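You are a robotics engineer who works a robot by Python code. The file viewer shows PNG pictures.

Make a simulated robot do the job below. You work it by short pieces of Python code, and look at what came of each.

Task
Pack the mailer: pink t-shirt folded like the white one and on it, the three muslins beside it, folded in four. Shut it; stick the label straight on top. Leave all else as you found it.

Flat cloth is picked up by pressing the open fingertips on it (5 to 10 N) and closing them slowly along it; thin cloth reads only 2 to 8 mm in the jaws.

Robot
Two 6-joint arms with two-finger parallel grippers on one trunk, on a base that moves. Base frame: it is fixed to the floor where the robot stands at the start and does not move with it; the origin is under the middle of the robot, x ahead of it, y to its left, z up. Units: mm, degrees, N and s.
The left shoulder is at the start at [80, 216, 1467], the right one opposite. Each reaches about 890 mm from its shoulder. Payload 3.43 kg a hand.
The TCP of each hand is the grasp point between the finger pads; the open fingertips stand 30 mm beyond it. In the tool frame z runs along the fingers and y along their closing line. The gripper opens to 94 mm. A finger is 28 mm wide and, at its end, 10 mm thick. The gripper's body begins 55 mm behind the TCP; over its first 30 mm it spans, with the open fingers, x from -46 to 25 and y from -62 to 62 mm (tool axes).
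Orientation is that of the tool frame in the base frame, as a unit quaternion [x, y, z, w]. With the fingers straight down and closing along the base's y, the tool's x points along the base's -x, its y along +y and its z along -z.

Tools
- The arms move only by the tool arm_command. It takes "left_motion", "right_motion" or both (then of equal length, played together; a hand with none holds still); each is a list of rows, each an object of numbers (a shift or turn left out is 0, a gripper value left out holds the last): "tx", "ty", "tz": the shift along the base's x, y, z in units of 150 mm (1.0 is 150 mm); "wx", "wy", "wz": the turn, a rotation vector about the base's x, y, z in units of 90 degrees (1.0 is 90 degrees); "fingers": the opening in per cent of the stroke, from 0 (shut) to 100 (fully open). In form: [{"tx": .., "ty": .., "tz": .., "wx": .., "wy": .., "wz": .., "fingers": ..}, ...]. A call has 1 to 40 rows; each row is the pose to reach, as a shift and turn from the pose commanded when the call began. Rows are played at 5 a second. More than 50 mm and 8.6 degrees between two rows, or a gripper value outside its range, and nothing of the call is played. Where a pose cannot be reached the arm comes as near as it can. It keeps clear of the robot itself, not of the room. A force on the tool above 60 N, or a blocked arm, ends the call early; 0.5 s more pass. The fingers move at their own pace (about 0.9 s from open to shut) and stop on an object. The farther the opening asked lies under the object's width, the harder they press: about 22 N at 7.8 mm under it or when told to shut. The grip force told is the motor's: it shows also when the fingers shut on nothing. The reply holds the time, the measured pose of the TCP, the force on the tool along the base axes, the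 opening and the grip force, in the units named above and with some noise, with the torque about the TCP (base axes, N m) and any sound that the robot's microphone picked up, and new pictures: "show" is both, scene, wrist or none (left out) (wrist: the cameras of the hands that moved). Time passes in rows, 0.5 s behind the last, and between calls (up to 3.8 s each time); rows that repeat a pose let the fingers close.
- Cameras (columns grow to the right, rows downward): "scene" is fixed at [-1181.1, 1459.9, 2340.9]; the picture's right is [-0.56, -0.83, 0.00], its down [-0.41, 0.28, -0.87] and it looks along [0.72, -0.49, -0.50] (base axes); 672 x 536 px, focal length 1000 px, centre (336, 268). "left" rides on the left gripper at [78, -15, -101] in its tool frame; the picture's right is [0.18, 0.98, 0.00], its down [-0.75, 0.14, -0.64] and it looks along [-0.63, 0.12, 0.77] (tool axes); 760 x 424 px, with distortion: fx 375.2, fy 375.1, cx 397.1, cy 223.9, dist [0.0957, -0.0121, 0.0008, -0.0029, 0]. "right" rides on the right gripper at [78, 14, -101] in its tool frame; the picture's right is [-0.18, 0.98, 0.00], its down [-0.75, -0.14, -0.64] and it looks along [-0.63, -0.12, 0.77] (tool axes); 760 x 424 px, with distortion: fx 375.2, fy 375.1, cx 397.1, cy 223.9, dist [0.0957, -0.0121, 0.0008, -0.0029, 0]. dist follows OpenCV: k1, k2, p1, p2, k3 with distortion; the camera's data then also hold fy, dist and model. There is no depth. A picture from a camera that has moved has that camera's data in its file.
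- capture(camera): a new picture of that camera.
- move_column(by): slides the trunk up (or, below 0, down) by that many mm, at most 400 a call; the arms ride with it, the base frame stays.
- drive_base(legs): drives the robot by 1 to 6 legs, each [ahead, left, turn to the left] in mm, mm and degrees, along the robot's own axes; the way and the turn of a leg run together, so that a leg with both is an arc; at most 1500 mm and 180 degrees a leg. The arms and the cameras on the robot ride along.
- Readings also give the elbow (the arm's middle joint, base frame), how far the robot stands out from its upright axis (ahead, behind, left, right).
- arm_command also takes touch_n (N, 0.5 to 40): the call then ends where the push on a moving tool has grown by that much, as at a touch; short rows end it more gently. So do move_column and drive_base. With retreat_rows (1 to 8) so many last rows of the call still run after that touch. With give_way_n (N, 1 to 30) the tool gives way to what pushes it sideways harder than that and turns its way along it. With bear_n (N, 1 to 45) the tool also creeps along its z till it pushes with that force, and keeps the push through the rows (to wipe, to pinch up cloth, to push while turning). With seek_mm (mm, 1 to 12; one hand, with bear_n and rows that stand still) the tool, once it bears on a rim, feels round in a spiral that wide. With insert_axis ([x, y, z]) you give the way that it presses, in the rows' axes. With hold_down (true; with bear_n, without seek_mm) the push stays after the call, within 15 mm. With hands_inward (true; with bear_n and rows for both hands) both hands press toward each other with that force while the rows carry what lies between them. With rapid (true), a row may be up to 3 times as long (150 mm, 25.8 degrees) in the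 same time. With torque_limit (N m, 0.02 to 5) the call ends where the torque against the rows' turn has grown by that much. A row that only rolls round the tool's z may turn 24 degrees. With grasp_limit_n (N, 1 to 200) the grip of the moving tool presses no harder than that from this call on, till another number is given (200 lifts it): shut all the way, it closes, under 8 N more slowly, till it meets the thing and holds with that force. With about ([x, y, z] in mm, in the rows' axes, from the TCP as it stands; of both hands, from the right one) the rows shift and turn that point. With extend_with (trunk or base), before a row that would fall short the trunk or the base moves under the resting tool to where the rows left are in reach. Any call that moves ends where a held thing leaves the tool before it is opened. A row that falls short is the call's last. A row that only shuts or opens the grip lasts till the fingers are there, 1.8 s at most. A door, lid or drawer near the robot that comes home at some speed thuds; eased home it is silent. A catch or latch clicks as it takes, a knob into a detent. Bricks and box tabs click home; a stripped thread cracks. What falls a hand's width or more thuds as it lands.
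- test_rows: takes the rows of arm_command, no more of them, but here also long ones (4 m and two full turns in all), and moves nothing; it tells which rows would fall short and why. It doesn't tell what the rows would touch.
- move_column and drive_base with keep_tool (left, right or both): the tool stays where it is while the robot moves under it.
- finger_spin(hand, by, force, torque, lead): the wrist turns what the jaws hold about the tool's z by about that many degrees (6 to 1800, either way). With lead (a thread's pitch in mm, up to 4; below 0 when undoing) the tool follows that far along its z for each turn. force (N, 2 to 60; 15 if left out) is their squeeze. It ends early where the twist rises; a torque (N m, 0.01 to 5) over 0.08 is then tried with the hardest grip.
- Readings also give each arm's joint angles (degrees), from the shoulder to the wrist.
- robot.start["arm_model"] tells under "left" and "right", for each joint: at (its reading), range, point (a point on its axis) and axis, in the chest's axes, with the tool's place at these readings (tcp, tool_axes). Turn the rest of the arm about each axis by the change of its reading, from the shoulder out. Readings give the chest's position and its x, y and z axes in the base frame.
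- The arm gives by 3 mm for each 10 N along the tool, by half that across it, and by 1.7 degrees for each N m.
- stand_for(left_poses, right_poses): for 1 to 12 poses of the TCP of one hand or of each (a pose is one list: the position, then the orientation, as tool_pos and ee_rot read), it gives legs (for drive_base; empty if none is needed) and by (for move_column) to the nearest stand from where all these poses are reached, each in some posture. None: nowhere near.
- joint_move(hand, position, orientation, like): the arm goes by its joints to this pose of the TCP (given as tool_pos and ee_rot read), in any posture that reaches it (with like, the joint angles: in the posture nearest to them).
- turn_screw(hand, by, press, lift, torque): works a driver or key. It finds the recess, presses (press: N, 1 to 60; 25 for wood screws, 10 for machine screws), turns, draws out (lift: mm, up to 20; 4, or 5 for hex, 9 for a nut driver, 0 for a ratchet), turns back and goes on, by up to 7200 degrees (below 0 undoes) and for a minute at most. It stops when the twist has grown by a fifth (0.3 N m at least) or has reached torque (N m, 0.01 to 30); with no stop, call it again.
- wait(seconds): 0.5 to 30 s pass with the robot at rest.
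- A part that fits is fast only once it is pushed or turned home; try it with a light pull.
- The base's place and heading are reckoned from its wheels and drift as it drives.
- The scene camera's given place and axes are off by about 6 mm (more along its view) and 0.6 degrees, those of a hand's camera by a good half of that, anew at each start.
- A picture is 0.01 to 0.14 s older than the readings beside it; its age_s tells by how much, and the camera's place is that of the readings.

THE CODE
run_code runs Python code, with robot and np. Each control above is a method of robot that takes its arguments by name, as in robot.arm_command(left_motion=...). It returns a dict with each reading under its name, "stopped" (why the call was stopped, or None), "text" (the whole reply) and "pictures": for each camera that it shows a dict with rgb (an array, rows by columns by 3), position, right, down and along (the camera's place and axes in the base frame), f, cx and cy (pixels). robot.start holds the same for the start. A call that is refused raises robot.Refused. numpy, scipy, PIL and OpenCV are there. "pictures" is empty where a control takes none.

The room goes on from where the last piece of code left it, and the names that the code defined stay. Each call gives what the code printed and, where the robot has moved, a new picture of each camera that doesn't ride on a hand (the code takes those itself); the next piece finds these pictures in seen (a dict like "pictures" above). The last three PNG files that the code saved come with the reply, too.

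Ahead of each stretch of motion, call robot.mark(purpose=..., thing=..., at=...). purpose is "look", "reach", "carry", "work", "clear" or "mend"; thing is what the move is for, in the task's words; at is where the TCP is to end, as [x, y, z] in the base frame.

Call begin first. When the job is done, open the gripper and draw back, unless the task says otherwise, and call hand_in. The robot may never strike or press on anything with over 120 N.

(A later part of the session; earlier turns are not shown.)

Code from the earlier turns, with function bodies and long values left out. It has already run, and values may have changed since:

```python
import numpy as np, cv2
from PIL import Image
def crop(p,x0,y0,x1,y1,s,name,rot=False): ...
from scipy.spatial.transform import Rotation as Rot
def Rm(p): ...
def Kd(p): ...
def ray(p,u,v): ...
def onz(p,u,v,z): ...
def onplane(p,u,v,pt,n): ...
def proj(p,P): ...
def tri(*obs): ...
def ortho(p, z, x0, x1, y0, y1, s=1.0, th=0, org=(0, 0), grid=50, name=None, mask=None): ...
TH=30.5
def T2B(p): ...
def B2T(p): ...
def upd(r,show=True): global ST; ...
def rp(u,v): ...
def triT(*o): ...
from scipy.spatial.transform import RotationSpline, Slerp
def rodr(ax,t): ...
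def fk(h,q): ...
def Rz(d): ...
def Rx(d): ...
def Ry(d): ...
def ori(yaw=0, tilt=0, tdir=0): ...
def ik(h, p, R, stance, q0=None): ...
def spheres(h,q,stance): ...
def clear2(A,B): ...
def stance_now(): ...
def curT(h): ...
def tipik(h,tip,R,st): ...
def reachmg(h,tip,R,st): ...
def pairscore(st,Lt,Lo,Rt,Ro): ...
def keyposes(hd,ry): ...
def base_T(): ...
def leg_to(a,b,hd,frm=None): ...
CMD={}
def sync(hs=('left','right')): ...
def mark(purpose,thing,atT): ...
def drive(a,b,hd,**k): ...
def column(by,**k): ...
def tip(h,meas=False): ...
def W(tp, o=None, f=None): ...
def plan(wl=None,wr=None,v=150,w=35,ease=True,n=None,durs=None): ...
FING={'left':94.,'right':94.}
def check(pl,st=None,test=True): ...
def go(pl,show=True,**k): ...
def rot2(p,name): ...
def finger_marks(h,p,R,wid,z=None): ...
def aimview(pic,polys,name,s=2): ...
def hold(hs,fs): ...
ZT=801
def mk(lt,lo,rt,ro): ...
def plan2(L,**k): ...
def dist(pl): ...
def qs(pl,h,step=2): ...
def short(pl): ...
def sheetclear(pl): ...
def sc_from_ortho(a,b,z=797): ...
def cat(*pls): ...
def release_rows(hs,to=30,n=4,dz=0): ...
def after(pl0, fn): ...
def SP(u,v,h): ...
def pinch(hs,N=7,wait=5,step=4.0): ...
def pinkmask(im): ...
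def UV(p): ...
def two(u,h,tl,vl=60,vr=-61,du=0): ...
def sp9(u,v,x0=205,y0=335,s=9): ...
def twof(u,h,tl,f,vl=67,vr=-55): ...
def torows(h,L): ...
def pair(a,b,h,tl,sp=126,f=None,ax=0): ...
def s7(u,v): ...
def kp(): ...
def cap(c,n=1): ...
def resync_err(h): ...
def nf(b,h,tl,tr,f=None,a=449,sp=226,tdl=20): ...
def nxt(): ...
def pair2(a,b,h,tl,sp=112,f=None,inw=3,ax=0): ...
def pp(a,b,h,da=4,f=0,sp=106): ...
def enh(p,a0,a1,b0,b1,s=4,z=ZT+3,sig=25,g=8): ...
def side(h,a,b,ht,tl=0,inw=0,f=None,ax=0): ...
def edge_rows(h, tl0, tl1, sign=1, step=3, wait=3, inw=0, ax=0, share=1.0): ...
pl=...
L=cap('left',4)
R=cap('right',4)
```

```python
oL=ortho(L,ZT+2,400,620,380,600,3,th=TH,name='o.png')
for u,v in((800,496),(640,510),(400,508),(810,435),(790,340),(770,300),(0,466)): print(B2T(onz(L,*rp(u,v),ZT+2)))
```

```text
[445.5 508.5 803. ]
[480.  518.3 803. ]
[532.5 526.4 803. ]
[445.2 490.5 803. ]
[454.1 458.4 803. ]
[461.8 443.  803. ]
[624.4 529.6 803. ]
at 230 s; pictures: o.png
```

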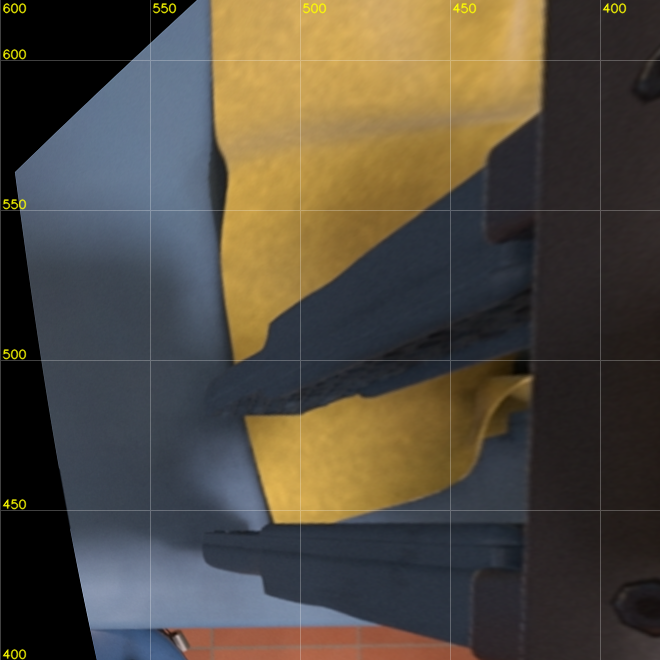

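```python
pl=plan2([(side('left',453,512,13,1.5,1,34),side('right',485,413,6,4,10,0)),(side('left',451,501,6,1.5,0,34),side('right',485,413,7,4,15,0))],v=40,w=25)
check(pl)
mark('mend','yellow muslin',[465,501,ZT+32]); r=go(pl,show=False)
L0=cap('left',2)
r=go({'left':edge_rows('left',1.5,4,inw=0,share=.9)},bear_n=8)
L=cap('left',4); R=cap('right',4); rot2(L0,'l0.png'); rot2(L,'l.png'); rot2(R,'r.png')
```

```text
left N 6 min margin 16 at 0 max step 5.9 0.5
right N 6 min margin 21 at 0 max step 3.3 3.6
min arm clearance 19 at 5
every row is in reach
  >> ["left joints allow a turn about the tool's z of: [120.0, -220.0]", "right joints allow a turn about the tool's z of: [140.0, -90.0]"]
t 235.5 stopped None base [-196.6, 483.9, 30.8] chest [-200.2, 485.2, 1385.6]
  left T [462.1 500.8 832. ] F [ 0.4 -0.8  6.8] w 0.0 gf 1.9 q [-38.5, 3.0, 0.0, 95.5, -2.3, -95.3, -51.9]
  right T [482.8 404.7 834.4] F [-0.5 -0.1 -0.5] w 1.8 gf 5.9 q [-8.5, -5.9, 0.0, 104.5, 14.3, -92.4, -80.3]
  >> ["left joints allow a turn about the tool's z of: [120.0, -220.0]"]
at 236 s; pictures: scene, l0.png, l.png, r.png
```

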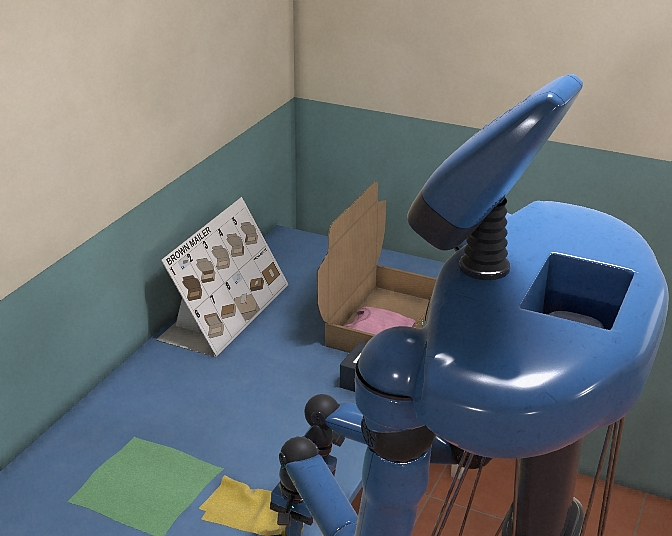

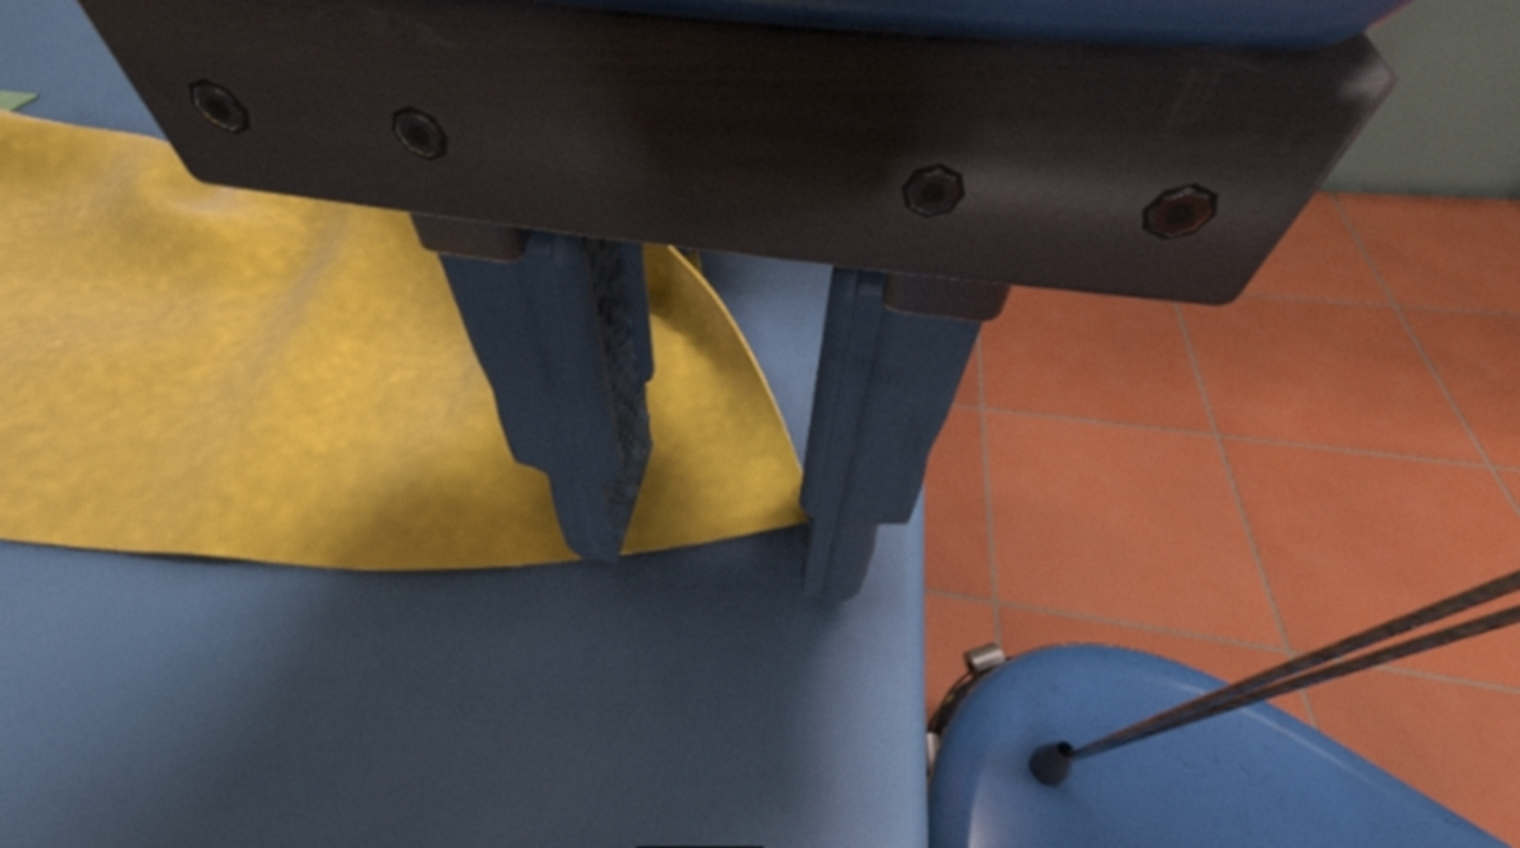

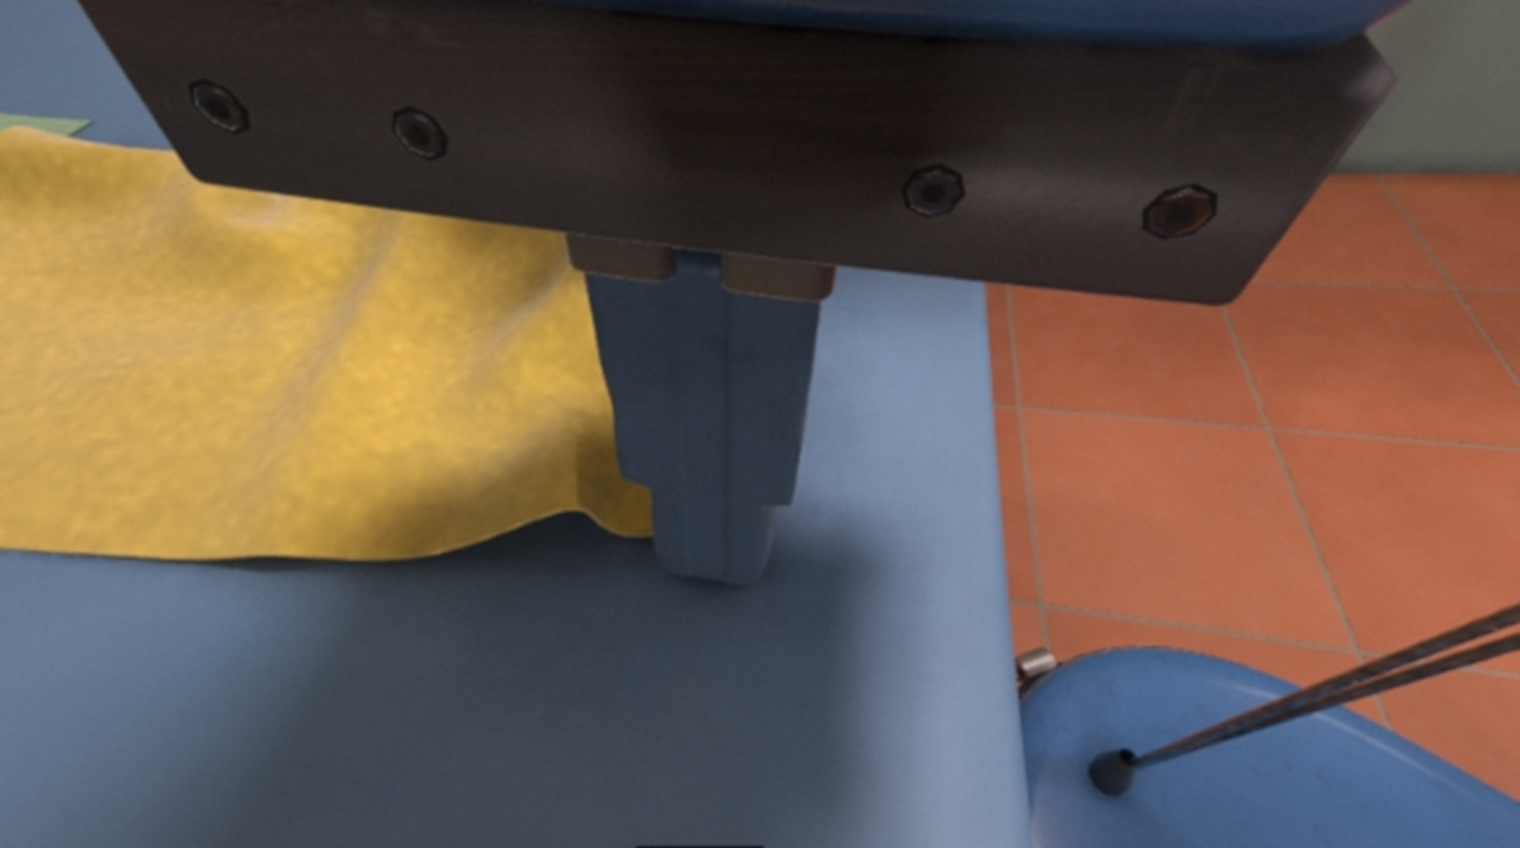

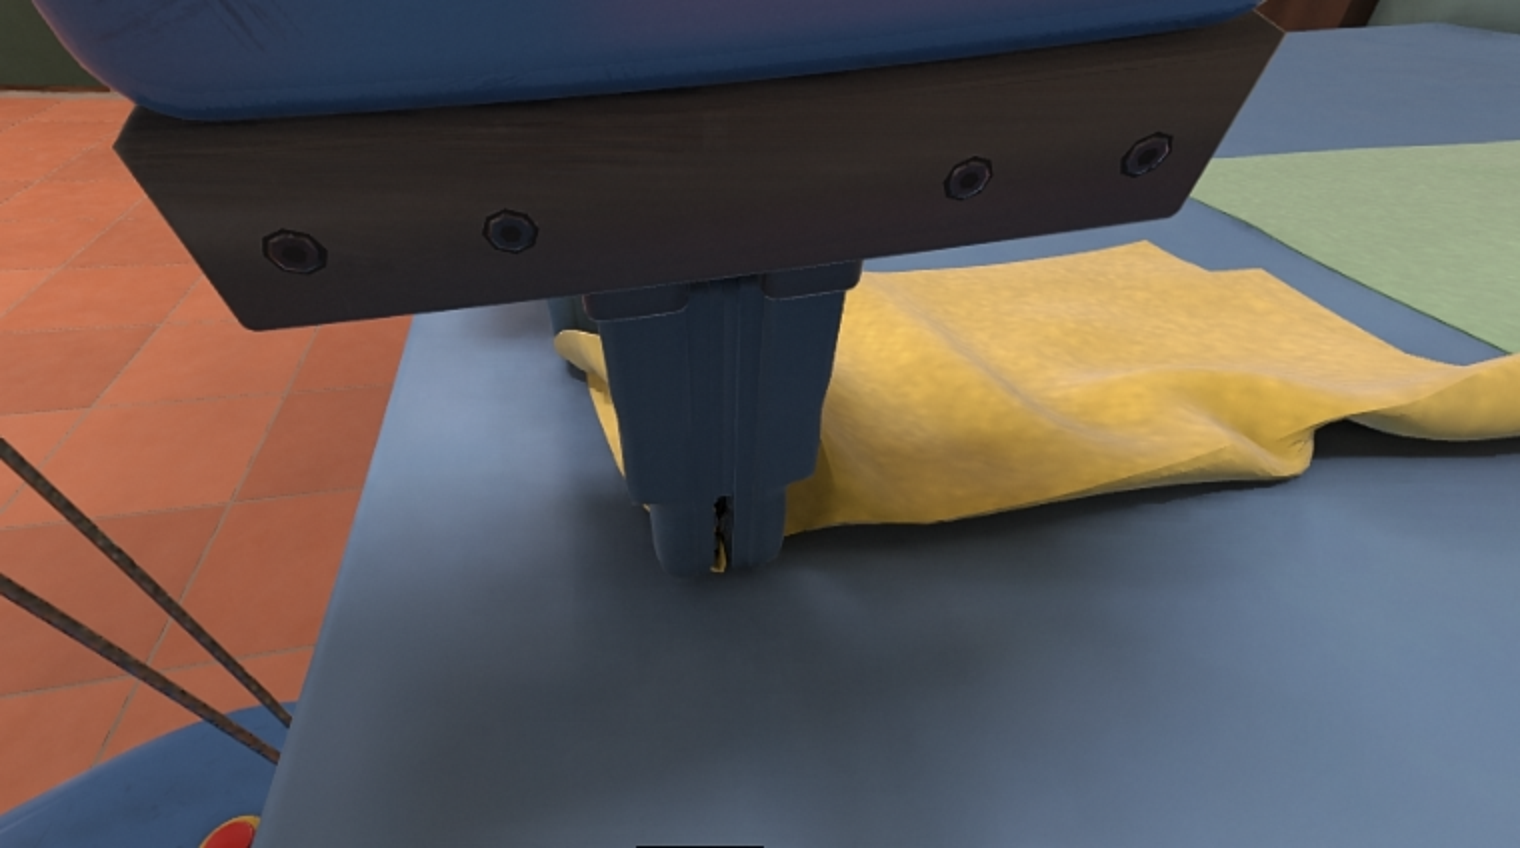

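```python
pl=plan([side('left',464,501,12,2,0,10),side('left',474,501,18,0,0,44)],None,durs=[.4,.7])
mark('mend','yellow muslin',[474,501,ZT+48]); r=go(pl)
L=cap('left',4); R=cap('right',4); rot2(L,'l.png'); rot2(R,'r.png')
im=ortho(L,ZT+2,400,620,380,600,3,th=TH,name='o.png')
```

```text
t 237.4 stopped None base [-196.6, 483.9, 30.8] chest [-199.7, 485.4, 1385.7]
  left T [474.3 501.6 845.8] F [2.4 0.8 0.9] w 43.8 gf 0.1 q [-36.3, 6.4, 0.0, 94.0, -0.3, -100.4, -53.6]
  right T [483.2 404.5 834.4] F [-0.5 -0.2 -0.6] w 1.8 gf 5.7 q [-8.5, -5.9, 0.0, 104.5, 14.3, -92.4, -80.3]
  >> ["left joints allow a turn about the tool's z of: [110.0, -220.0]"]
at 237 s; pictures: scene, l.png, r.png, o.png
```

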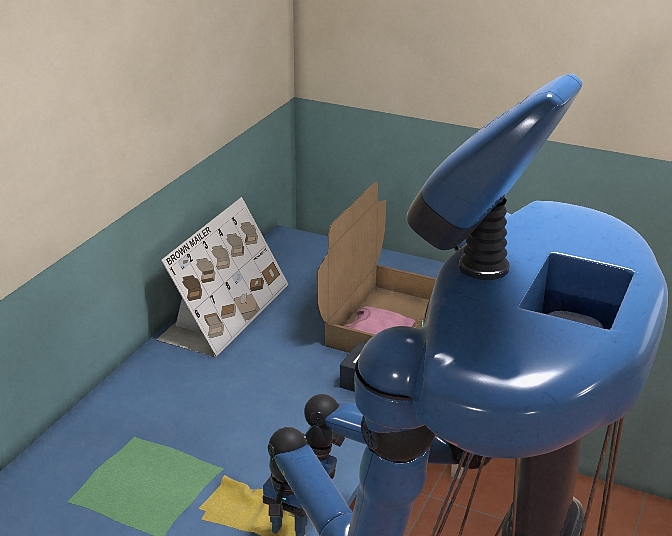

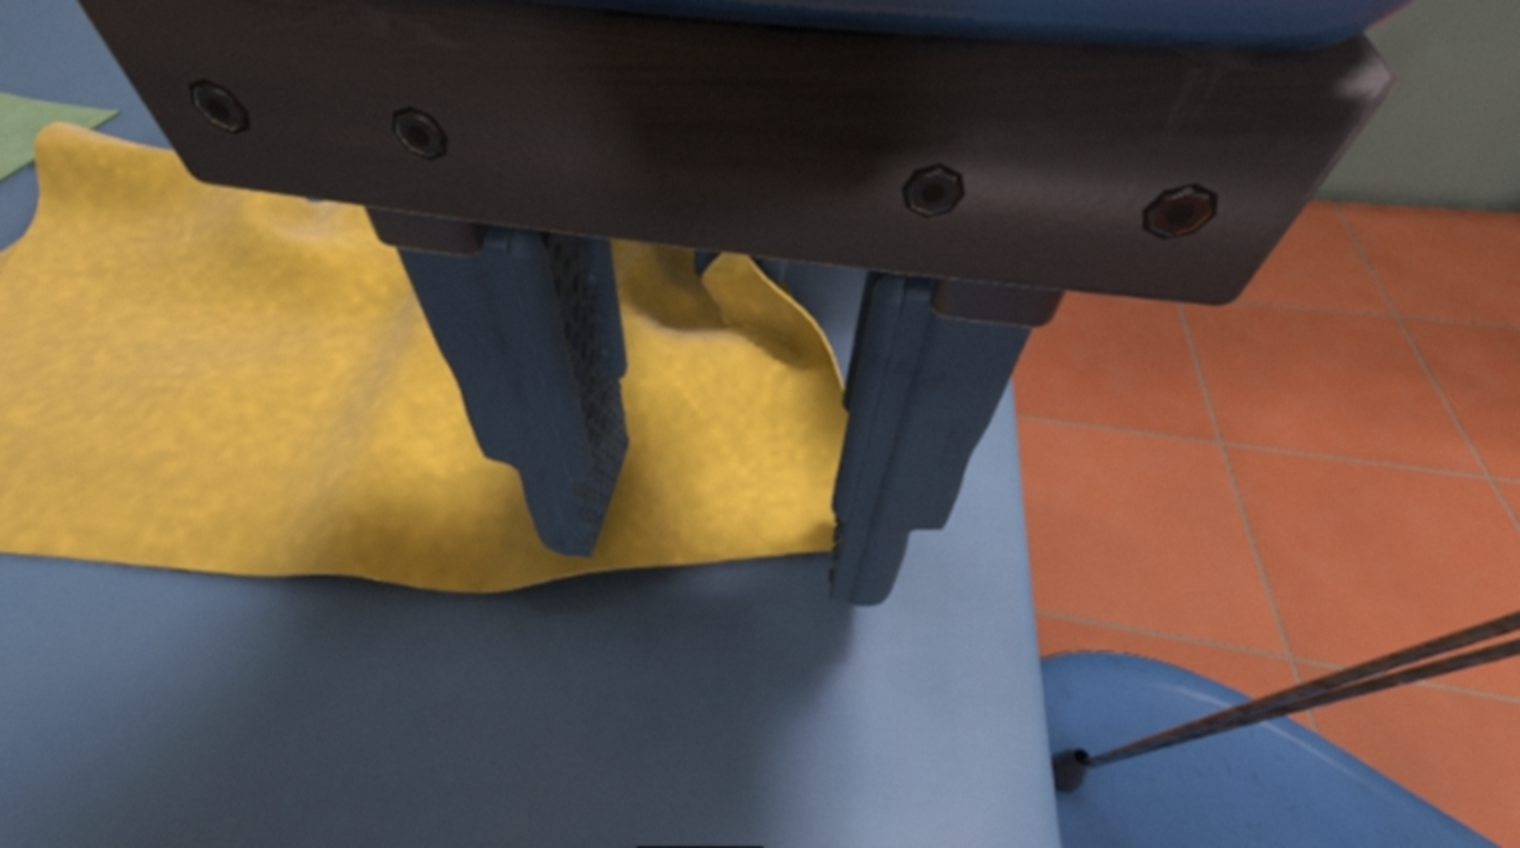

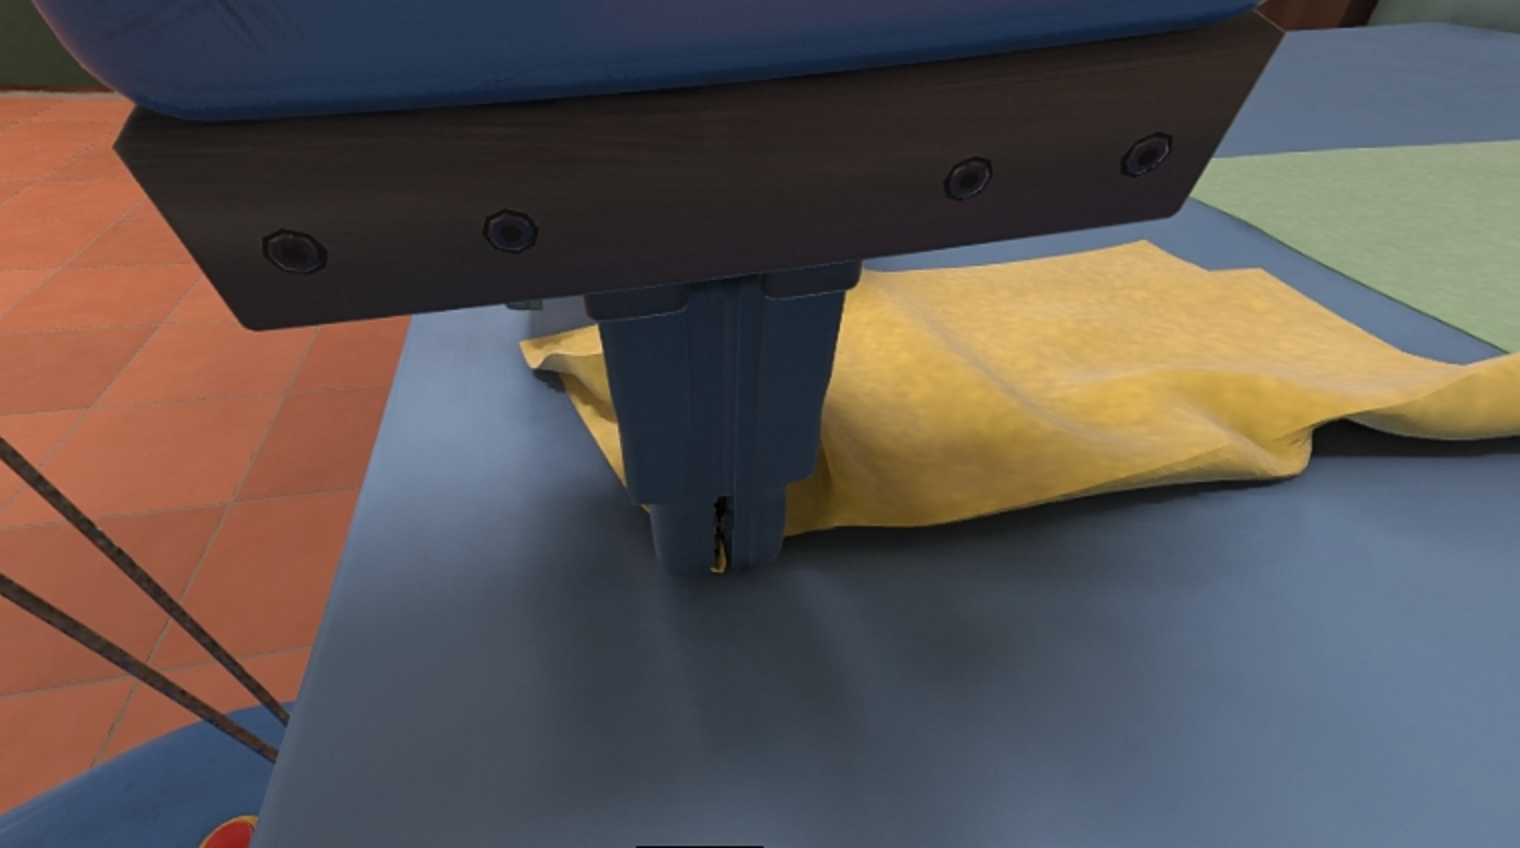

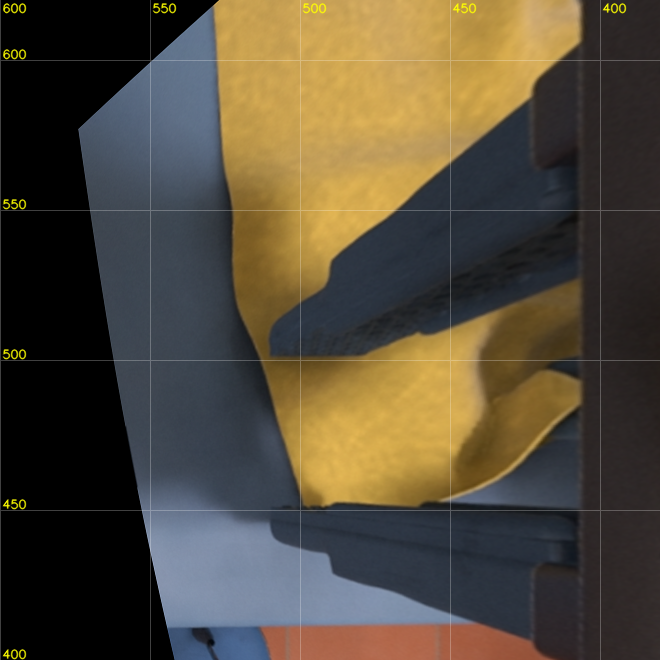

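```python
pl=plan2([(side('left',500,520,45,0,0,50),side('right',474,403,9,4,12,0)),
          (side('left',525,535,62,0,0,60),side('right',470,400,9,4,10,22)),
          (side('left',535,540,70,0,0,64),side('right',462,392,11,4,8,40)),
          (side('left',545,545,80,0,0,70),side('right',500,380,80,2,3,60))],durs=[.6,.6,.5,.9])
check(pl)
mark('mend','yellow muslin',[500,380,ZT+110]); r=go(pl)
L=cap('left',4); R=cap('right',4); rot2(L,'l.png'); rot2(R,'r.png')
oL=ortho(L,ZT+2,400,720,370,590,2.4,th=TH); oR=ortho(R,ZT+2,400,720,370,590,2.4,th=TH)
Image.fromarray(np.hstack([oL,oR])).save('o.png')
```

```text
left N 15 min margin 5 at 13 max step 13.1 0.0
right N 15 min margin 4 at 14 max step 23.1 1.1
min arm clearance 27 at 0
every row is in reach
t 240.9 stopped None base [-196.6, 483.9, 30.8] chest [-199.5, 485.6, 1385.7]
  left T [546.1 545.1 908.1] F [ 1.2 -0.7 -0.7] w 69.6 gf 0.1 q [-26.0, 14.1, 0.0, 95.2, -0.2, -109.5, -63.9]
  right T [499.  378.3 907.8] F [-0.5 -0.1 -0.2] w 58.4 gf 0.0 q [-10.5, 0.0, 0.0, 112.9, 2.9, -110.5, -78.3]
  >> ["left joints allow a turn about the tool's z of: [100.0, -230.0]", "right joints allow a turn about the tool's z of: [250.0, -90.0]"]
at 241 s; pictures: scene, l.png, r.png, o.png
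```

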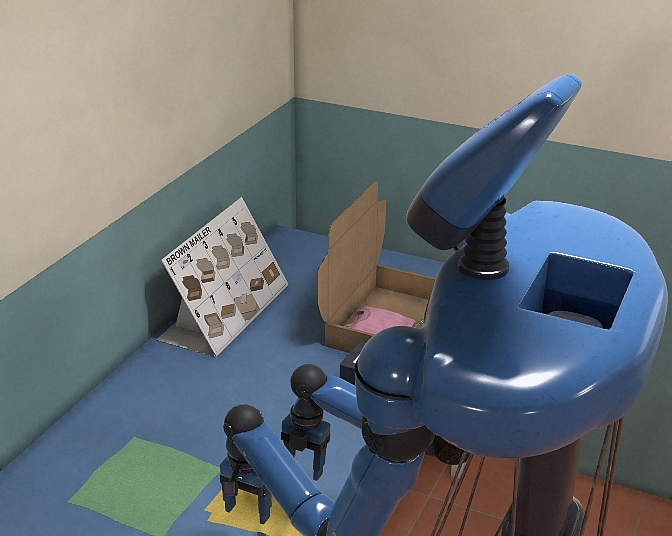

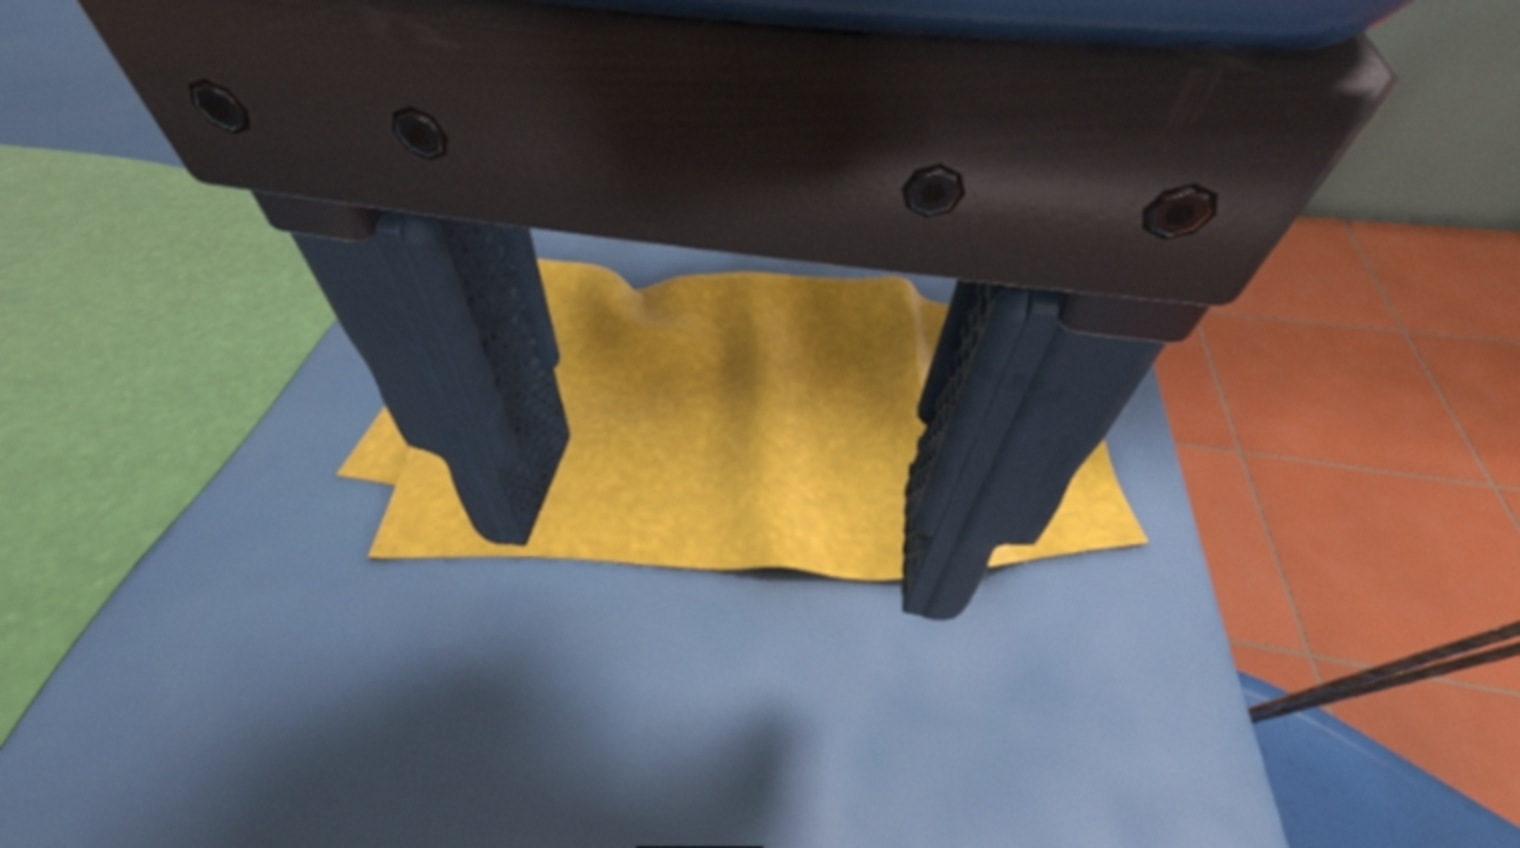

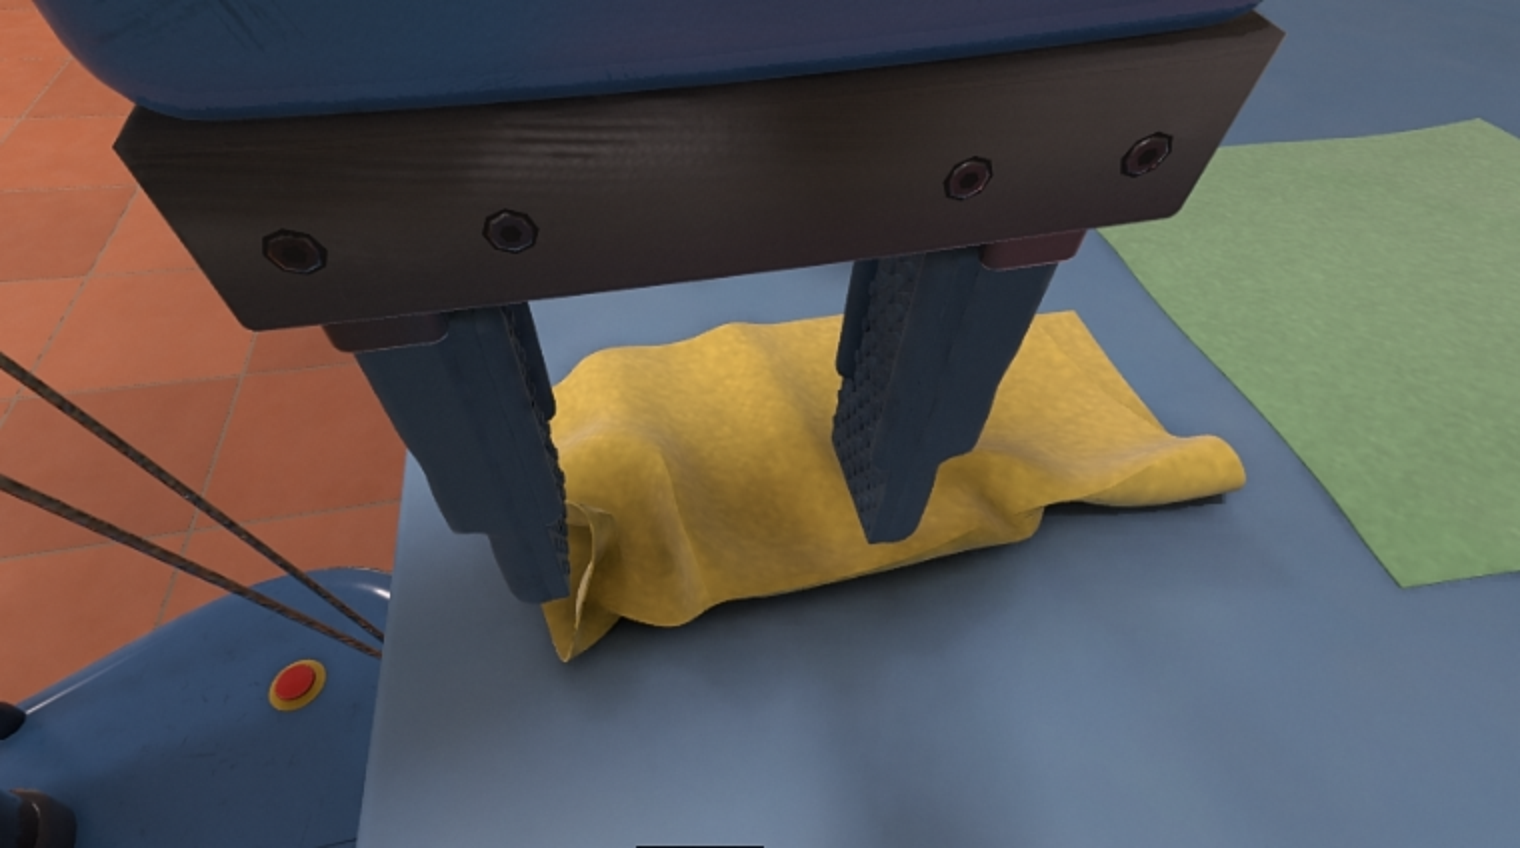

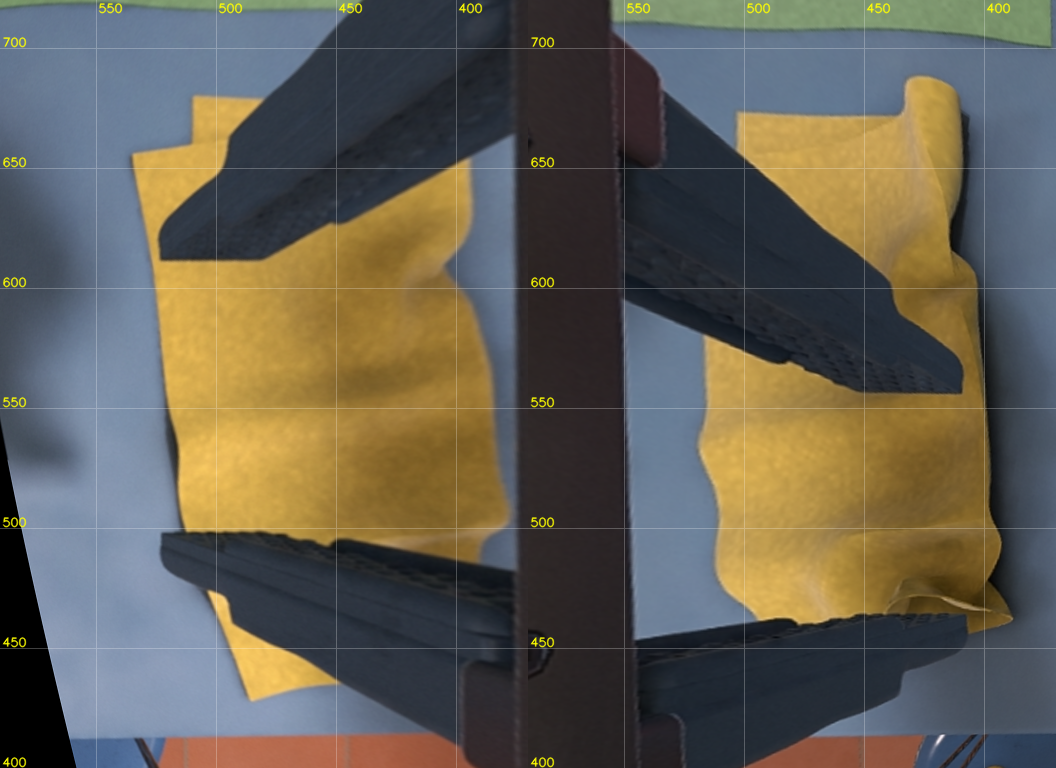

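```python
for u,v in((369,559),(1147,544),(1105,440),(1000,567),(520,557),(337,475)): print(B2T(onz(L,*rp(u,v),ZT+2)))
A=[(W([600,545,ZT+82],(-55,0,0),55),W([470,395,ZT+80],(65,6,60),50)),
   (W([645,520,ZT+60],(-12,0,0),42),W([445,440,ZT+62],(28,5,70),42)),
   (W([644,509,ZT+30],(6,0,0),38),W([450,467,ZT+30],(16,0,0),38))]
pl=plan2(A,v=170,w=38); check(pl)
```

```text
[655.3 535.5 803. ]
[428.2 486.2 803. ]
[435.  448.2 803. ]
[470.5 502.8 803. ]
[611.8 527.1 803. ]
[679.8 509.6 803. ]
left N 15 min margin 5 at 0 max step 13.0 7.0
right N 15 min margin 4 at 0 max step 17.6 6.0
min arm clearance 38 at 14
every row is in reach
at 241 s; pictures: scene
```

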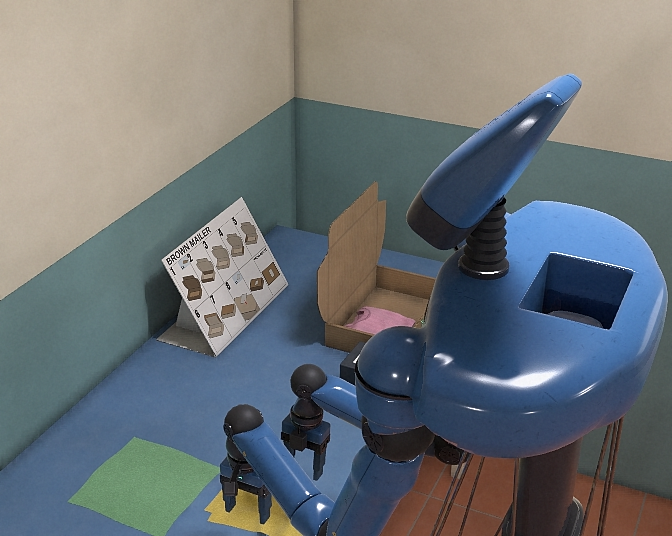

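```python
A=[(W([600,545,ZT+82],(-55,0,0),55),W([470,395,ZT+80],(65,6,60),50)),
   (W([645,516,ZT+55],(-12,0,0),42),W([447,440,ZT+57],(28,5,70),42)),
   (W([643,503,ZT+25],(6,1,-84),38),W([452,464,ZT+25],(16,0,0),38)),
   (W([643,503,ZT+7],(6,1,-84),38),W([452,464,ZT+7],(16,0,0),38))]
pl=plan2(A,durs=[.9,1.1,.6,.35]); check(pl)
mark('mend','yellow muslin',[643,503,ZT+32]); r=go(pl,show=False)
L0=cap('left',2); R0=cap('right',2)
r=pinch(['left','right'],9,3,3)
L=cap('left',2); R=cap('right',2); rot2(L,'l.png'); rot2(R,'r.png')
```

```text
left N 17 min margin 6 at 0 max step 12.3 7.3
right N 17 min margin 4 at 0 max step 14.9 6.3
min arm clearance 38 at 14
every row is in reach
  >> ["left joints allow a turn about the tool's z of: [200.0, -140.0]", "right joints allow a turn about the tool's z of: [160.0, -180.0]"]
t 255.7 stopped None base [-196.6, 483.9, 30.8] chest [-201.6, 484.5, 1385.7]
  left T [643.6 502.8 832.8] F [-0.5 -1.7  6.5] w 2.4 gf 9.7 q [-25.0, 33.0, 0.0, 51.9, 1.1, -84.4, 31.2]
  right T [452.2 464.8 832.1] F [-0.8  1.  11.4] w 2.1 gf 21.4 q [-28.1, -2.8, 0.0, 102.0, 0.2, -99.2, 12.6]
  >> ["left joints allow a turn about the tool's z of: [200.0, -140.0]", "right joints allow a turn about the tool's z of: [160.0, -180.0]"]
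at 256 s; pictures: scene, l.png, r.png
```

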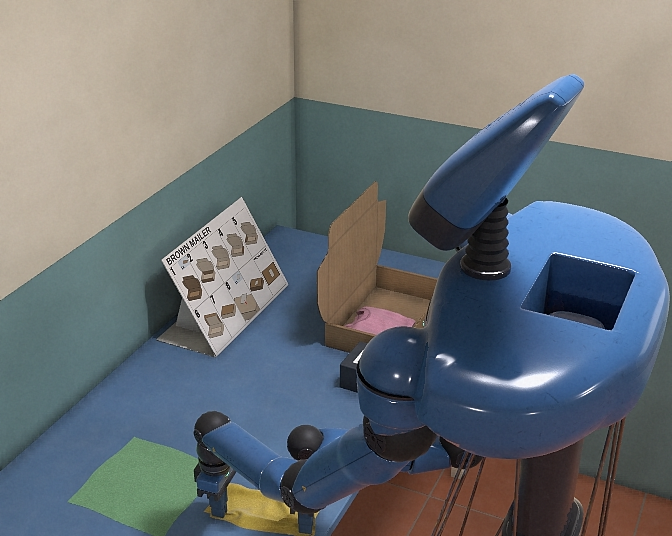

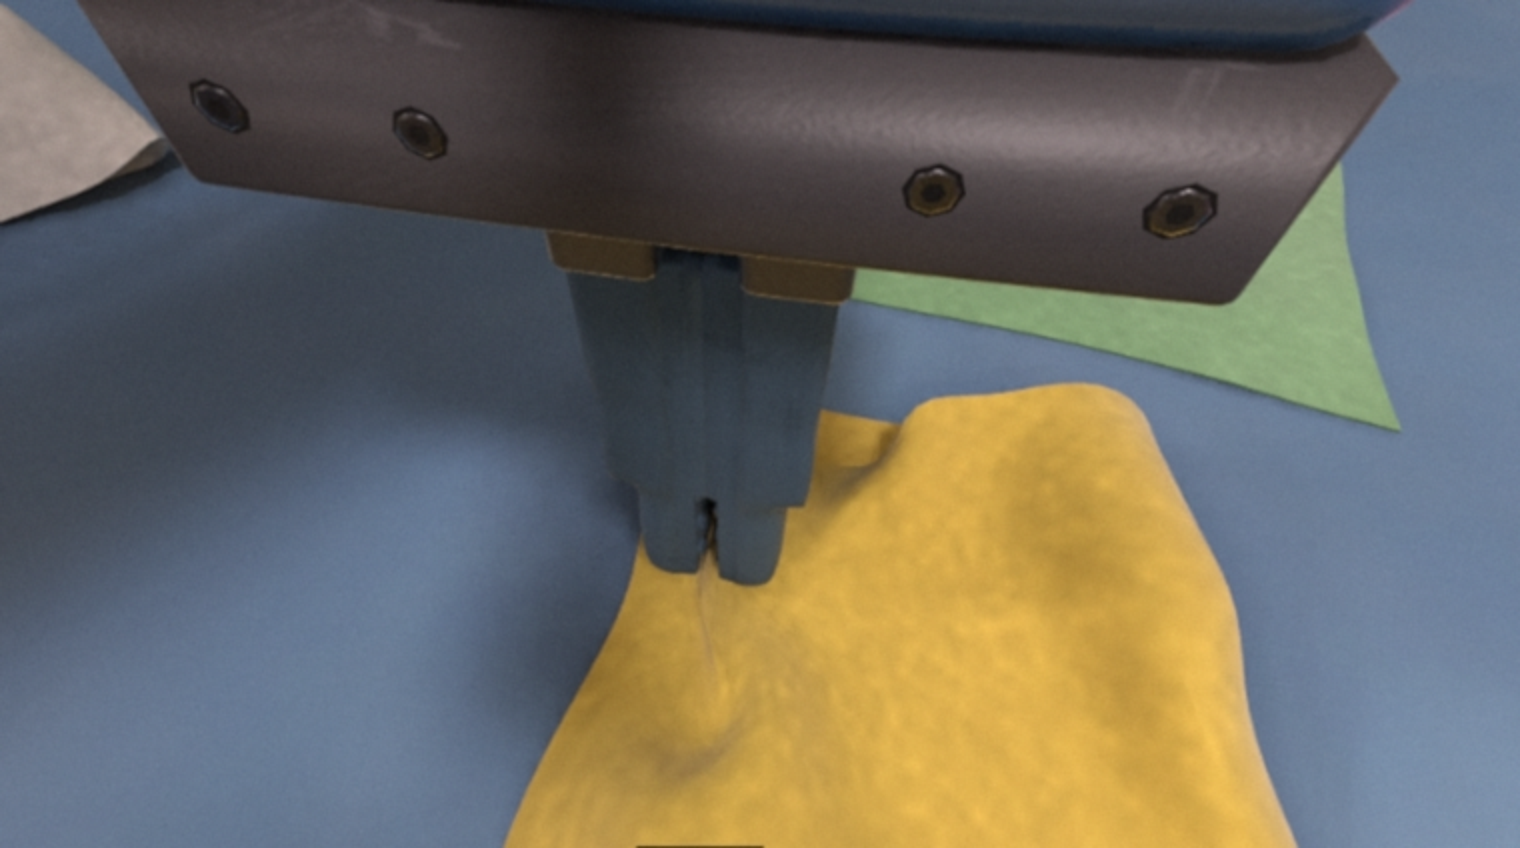

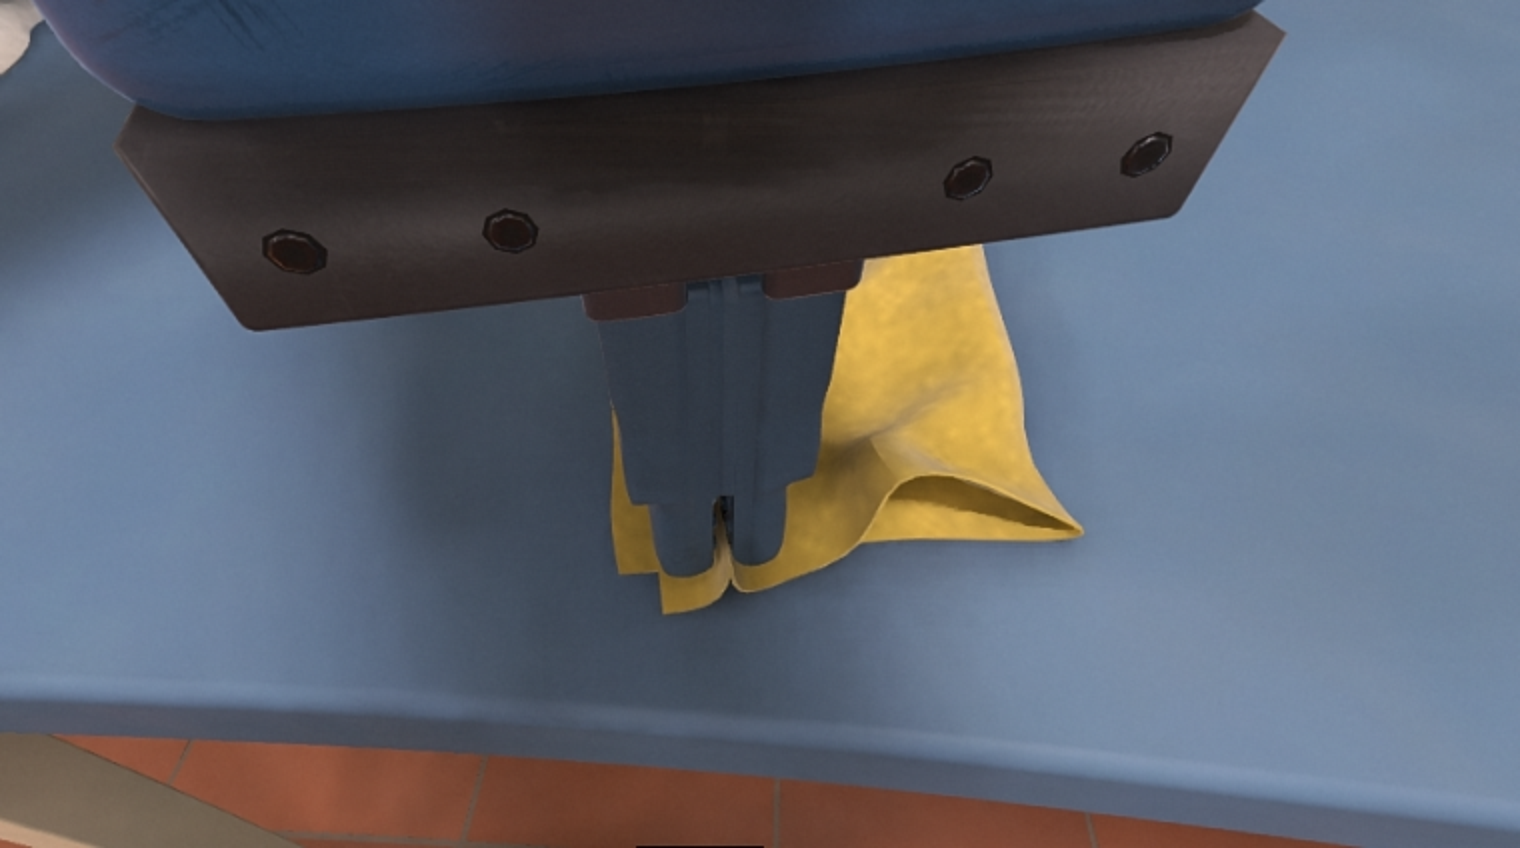

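```python
st=stance_now(); print(st)
```

```text
(np.float64(72.19789810944953), np.float64(519.7790622067972), 0.3000000000000007, np.float64(1385.7))
at 256 s; pictures: none, as the robot has not moved
```

```python
Lo=[(0,t,d) for t in(0,15,25,35,45) for d in(0,-30,-60,-90)]
Ro=[(0,t,d) for t in(0,15,25,35,45,55,65) for d in(0,-30,-60,-90,30,60,90)]
for b,h in((430,130),(360,230),(340,240),(420,150),(500,70),(560,12)):
    print(b,h,pairscore(st,[667,b,ZT+h],Lo,[452,b,ZT+h],Ro))
    for ro in((0,30,-90),(0,45,-90),(0,40,-60),(0,50,-60),(0,40,0),(0,50,-30)):
        print('    R',ro,round(reachmg('right',[452,b,ZT+h],ori(*ro),st)[1]),end='')
    print()
    for lo in((0,0,0),(0,20,-90),(0,25,-30),(0,35,-30),(0,35,-60)):
        print('    L',lo,round(reachmg('left',[667,b,ZT+h],ori(*lo),st)[1]),end='')
    print()
```

```text
430 130 (np.float64(13.30870765358631), (0, 0, 0), (0, 25, 0), 16, 13, 70)
    R (0, 30, -90) -16    R (0, 45, -90) -18    R (0, 40, -60) -4    R (0, 50, -60) -4    R (0, 40, 0) 13    R (0, 50, -30) 17
    L (0, 0, 0) 16    L (0, 20, -90) 21    L (0, 25, -30) 31    L (0, 35, -30) 41    L (0, 35, -60) 36
360 230 (np.float64(11.431674114859987), (0, 15, 0), (0, 65, 60), 12, 11, 102)
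    R (0, 30, -90) -27    R (0, 45, -90) -25    R (0, 40, -60) -12    R (0, 50, -60) -8    R (0, 40, 0) -6    R (0, 50, -30) 4
    L (0, 0, 0) 10    L (0, 20, -90) 13    L (0, 25, -30) 20    L (0, 35, -30) 29    L (0, 35, -60) 27
340 240 (np.float64(7.2895347906401895), (0, 0, 0), (0, 65, 60), 12, 7, 139)
    R (0, 30, -90) -28    R (0, 45, -90) -24    R (0, 40, -60) -11    R (0, 50, -60) -7    R (0, 40, 0) -8    R (0, 50, -30) 1
    L (0, 0, 0) 12    L (0, 20, -90) 14    L (0, 25, -30) 20    L (0, 35, -30) 28    L (0, 35, -60) 27
420 150 (np.float64(12.811072802498188), (0, 0, 0), (0, 35, 60), 14, 13, 98)
    R (0, 30, -90) -19    R (0, 45, -90) -20    R (0, 40, -60) -6    R (0, 50, -60) -5    R (0, 40, 0) 9    R (0, 50, -30) 16
    L (0, 0, 0) 14    L (0, 20, -90) 18    L (0, 25, -30) 28    L (0, 35, -30) 38    L (0, 35, -60) 34
500 70 (18.300297774994107, (0, 0, 0), (0, 15, 30), 21, 20, 55)
    R (0, 30, -90) -8    R (0, 45, -90) -11    R (0, 40, -60) 1    R (0, 50, -60) 0    R (0, 40, 0) 29    R (0, 50, -30) 18
    L (0, 0, 0) 21    L (0, 20, -90) 25    L (0, 25, -30) 38    L (0, 35, -30) 49    L (0, 35, -60) 41
560 12 (-2.1404676918550813, (0, 0, 0), (0, 0, 0), 28, 15, -6)
    R (0, 30, -90) 3    R (0, 45, -90) 3    R (0, 40, -60) 9    R (0, 50, -60) 8    R (0, 40, 0) 43    R (0, 50, -30) 22
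    L (0, 0, 0) 28    L (0, 20, -90) 32    L (0, 25, -30) 46    L (0, 35, -30) 57    L (0, 35, -60) 46
at 256 s; pictures: none, as the robot has not moved
```

```python
def nf2(b,h,lo,ro,a=452,sp=212,f=None,db=0): return W([a+sp,b+db,ZT+h],lo,f),W([a,b,ZT+h],ro,f)
up=[(W([652,498,ZT+30],(4,2,0)),W([450,464,ZT+30],(12,6,50))),
    nf2(440,100,(0,5,0),(4,26,50),db=14),nf2(380,170,(0,10,0),(0,46,50)),nf2(325,212,(0,14,0),(0,60,50))]
p1=plan2(up,v=130,w=32); check(p1)
dn=[nf2(360,192,(0,12,0),(0,54,50)),nf2(420,140,(0,8,0),(0,38,50)),nf2(480,70,(0,4,0),(0,20,55)),nf2(520,24,(0,0,0),(0,12,70)),nf2(528,12,(0,0,0),(0,10,80))]
p2=after(p1,lambda:plan2(dn,v=110,w=30)); after(p1,lambda:check(p2,test=False))
```

```text
left N 13 min margin 17 at 7 max step 25.0 2.3
right N 13 min margin 10 at 8 max step 24.1 6.1
min arm clearance 47 at 0
right hand would fall short: row 11, 12, 13 (row 11: the arm would meet the robot's body; short by 18.0 mm and 4.0 degrees; the last pose is in reach with the trunk moved by -100.0 mm; with extend_with the robot looks for a place from which the rows are in reach)
left N 15 min margin 16 at 1 max step 21.0 1.4
right N 15 min margin 10 at 2 max step 21.3 4.2
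min arm clearance 42 at 14
at 256 s; pictures: scene
```

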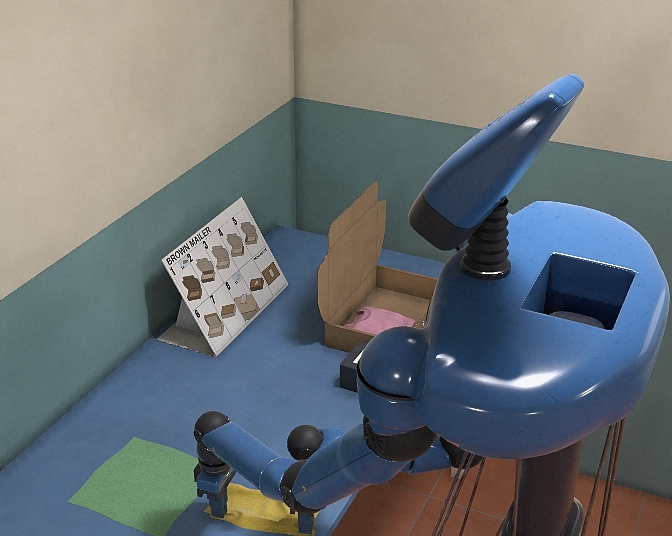

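```python
for a,b,ro in((452,325,(0,60,70)),(452,340,(0,62,75)),(470,330,(0,55,60)),(470,340,(0,58,70)),(480,330,(0,52,50)),(480,330,(0,55,70)),(490,330,(0,50,55))):
    up=[(W([652,498,ZT+30],(4,2,0)),W([450,464,ZT+30],(12,6,50))),
        nf2(440,100,(0,5,0),(4,26,55),db=14),nf2(385,170,(0,10,0),(0,45,ro[2]),a=(452+a)/2),nf2(b,212,(0,14,0),ro,a=a)]
    p1=plan2(up,v=130,w=32); print(a,b,ro,round(reachmg('right',[a,b,ZT+212],ori(*ro),st)[1]),short(p1)[:130])
```

```text
452 325 (0, 60, 70) -1 right hand would fall short: row 13 (row 13: joint 5 at its end (1 is at the shoulder); short by 8.0 mm and 1.0 degrees; the last 
452 340 (0, 62, 75) -2 right hand would fall short: row 12, 13 (row 12: joint 5 at its end (1 is at the shoulder); short by 9.0 mm and 2.0 degrees; the l
470 330 (0, 55, 60) 7 every row is in reach
470 340 (0, 58, 70) 2 every row is in reach
480 330 (0, 52, 50) 12 every row is in reach
480 330 (0, 55, 70) 0 every row is in reach
490 330 (0, 50, 55) 10 every row is in reach
at 256 s; pictures: scene
```

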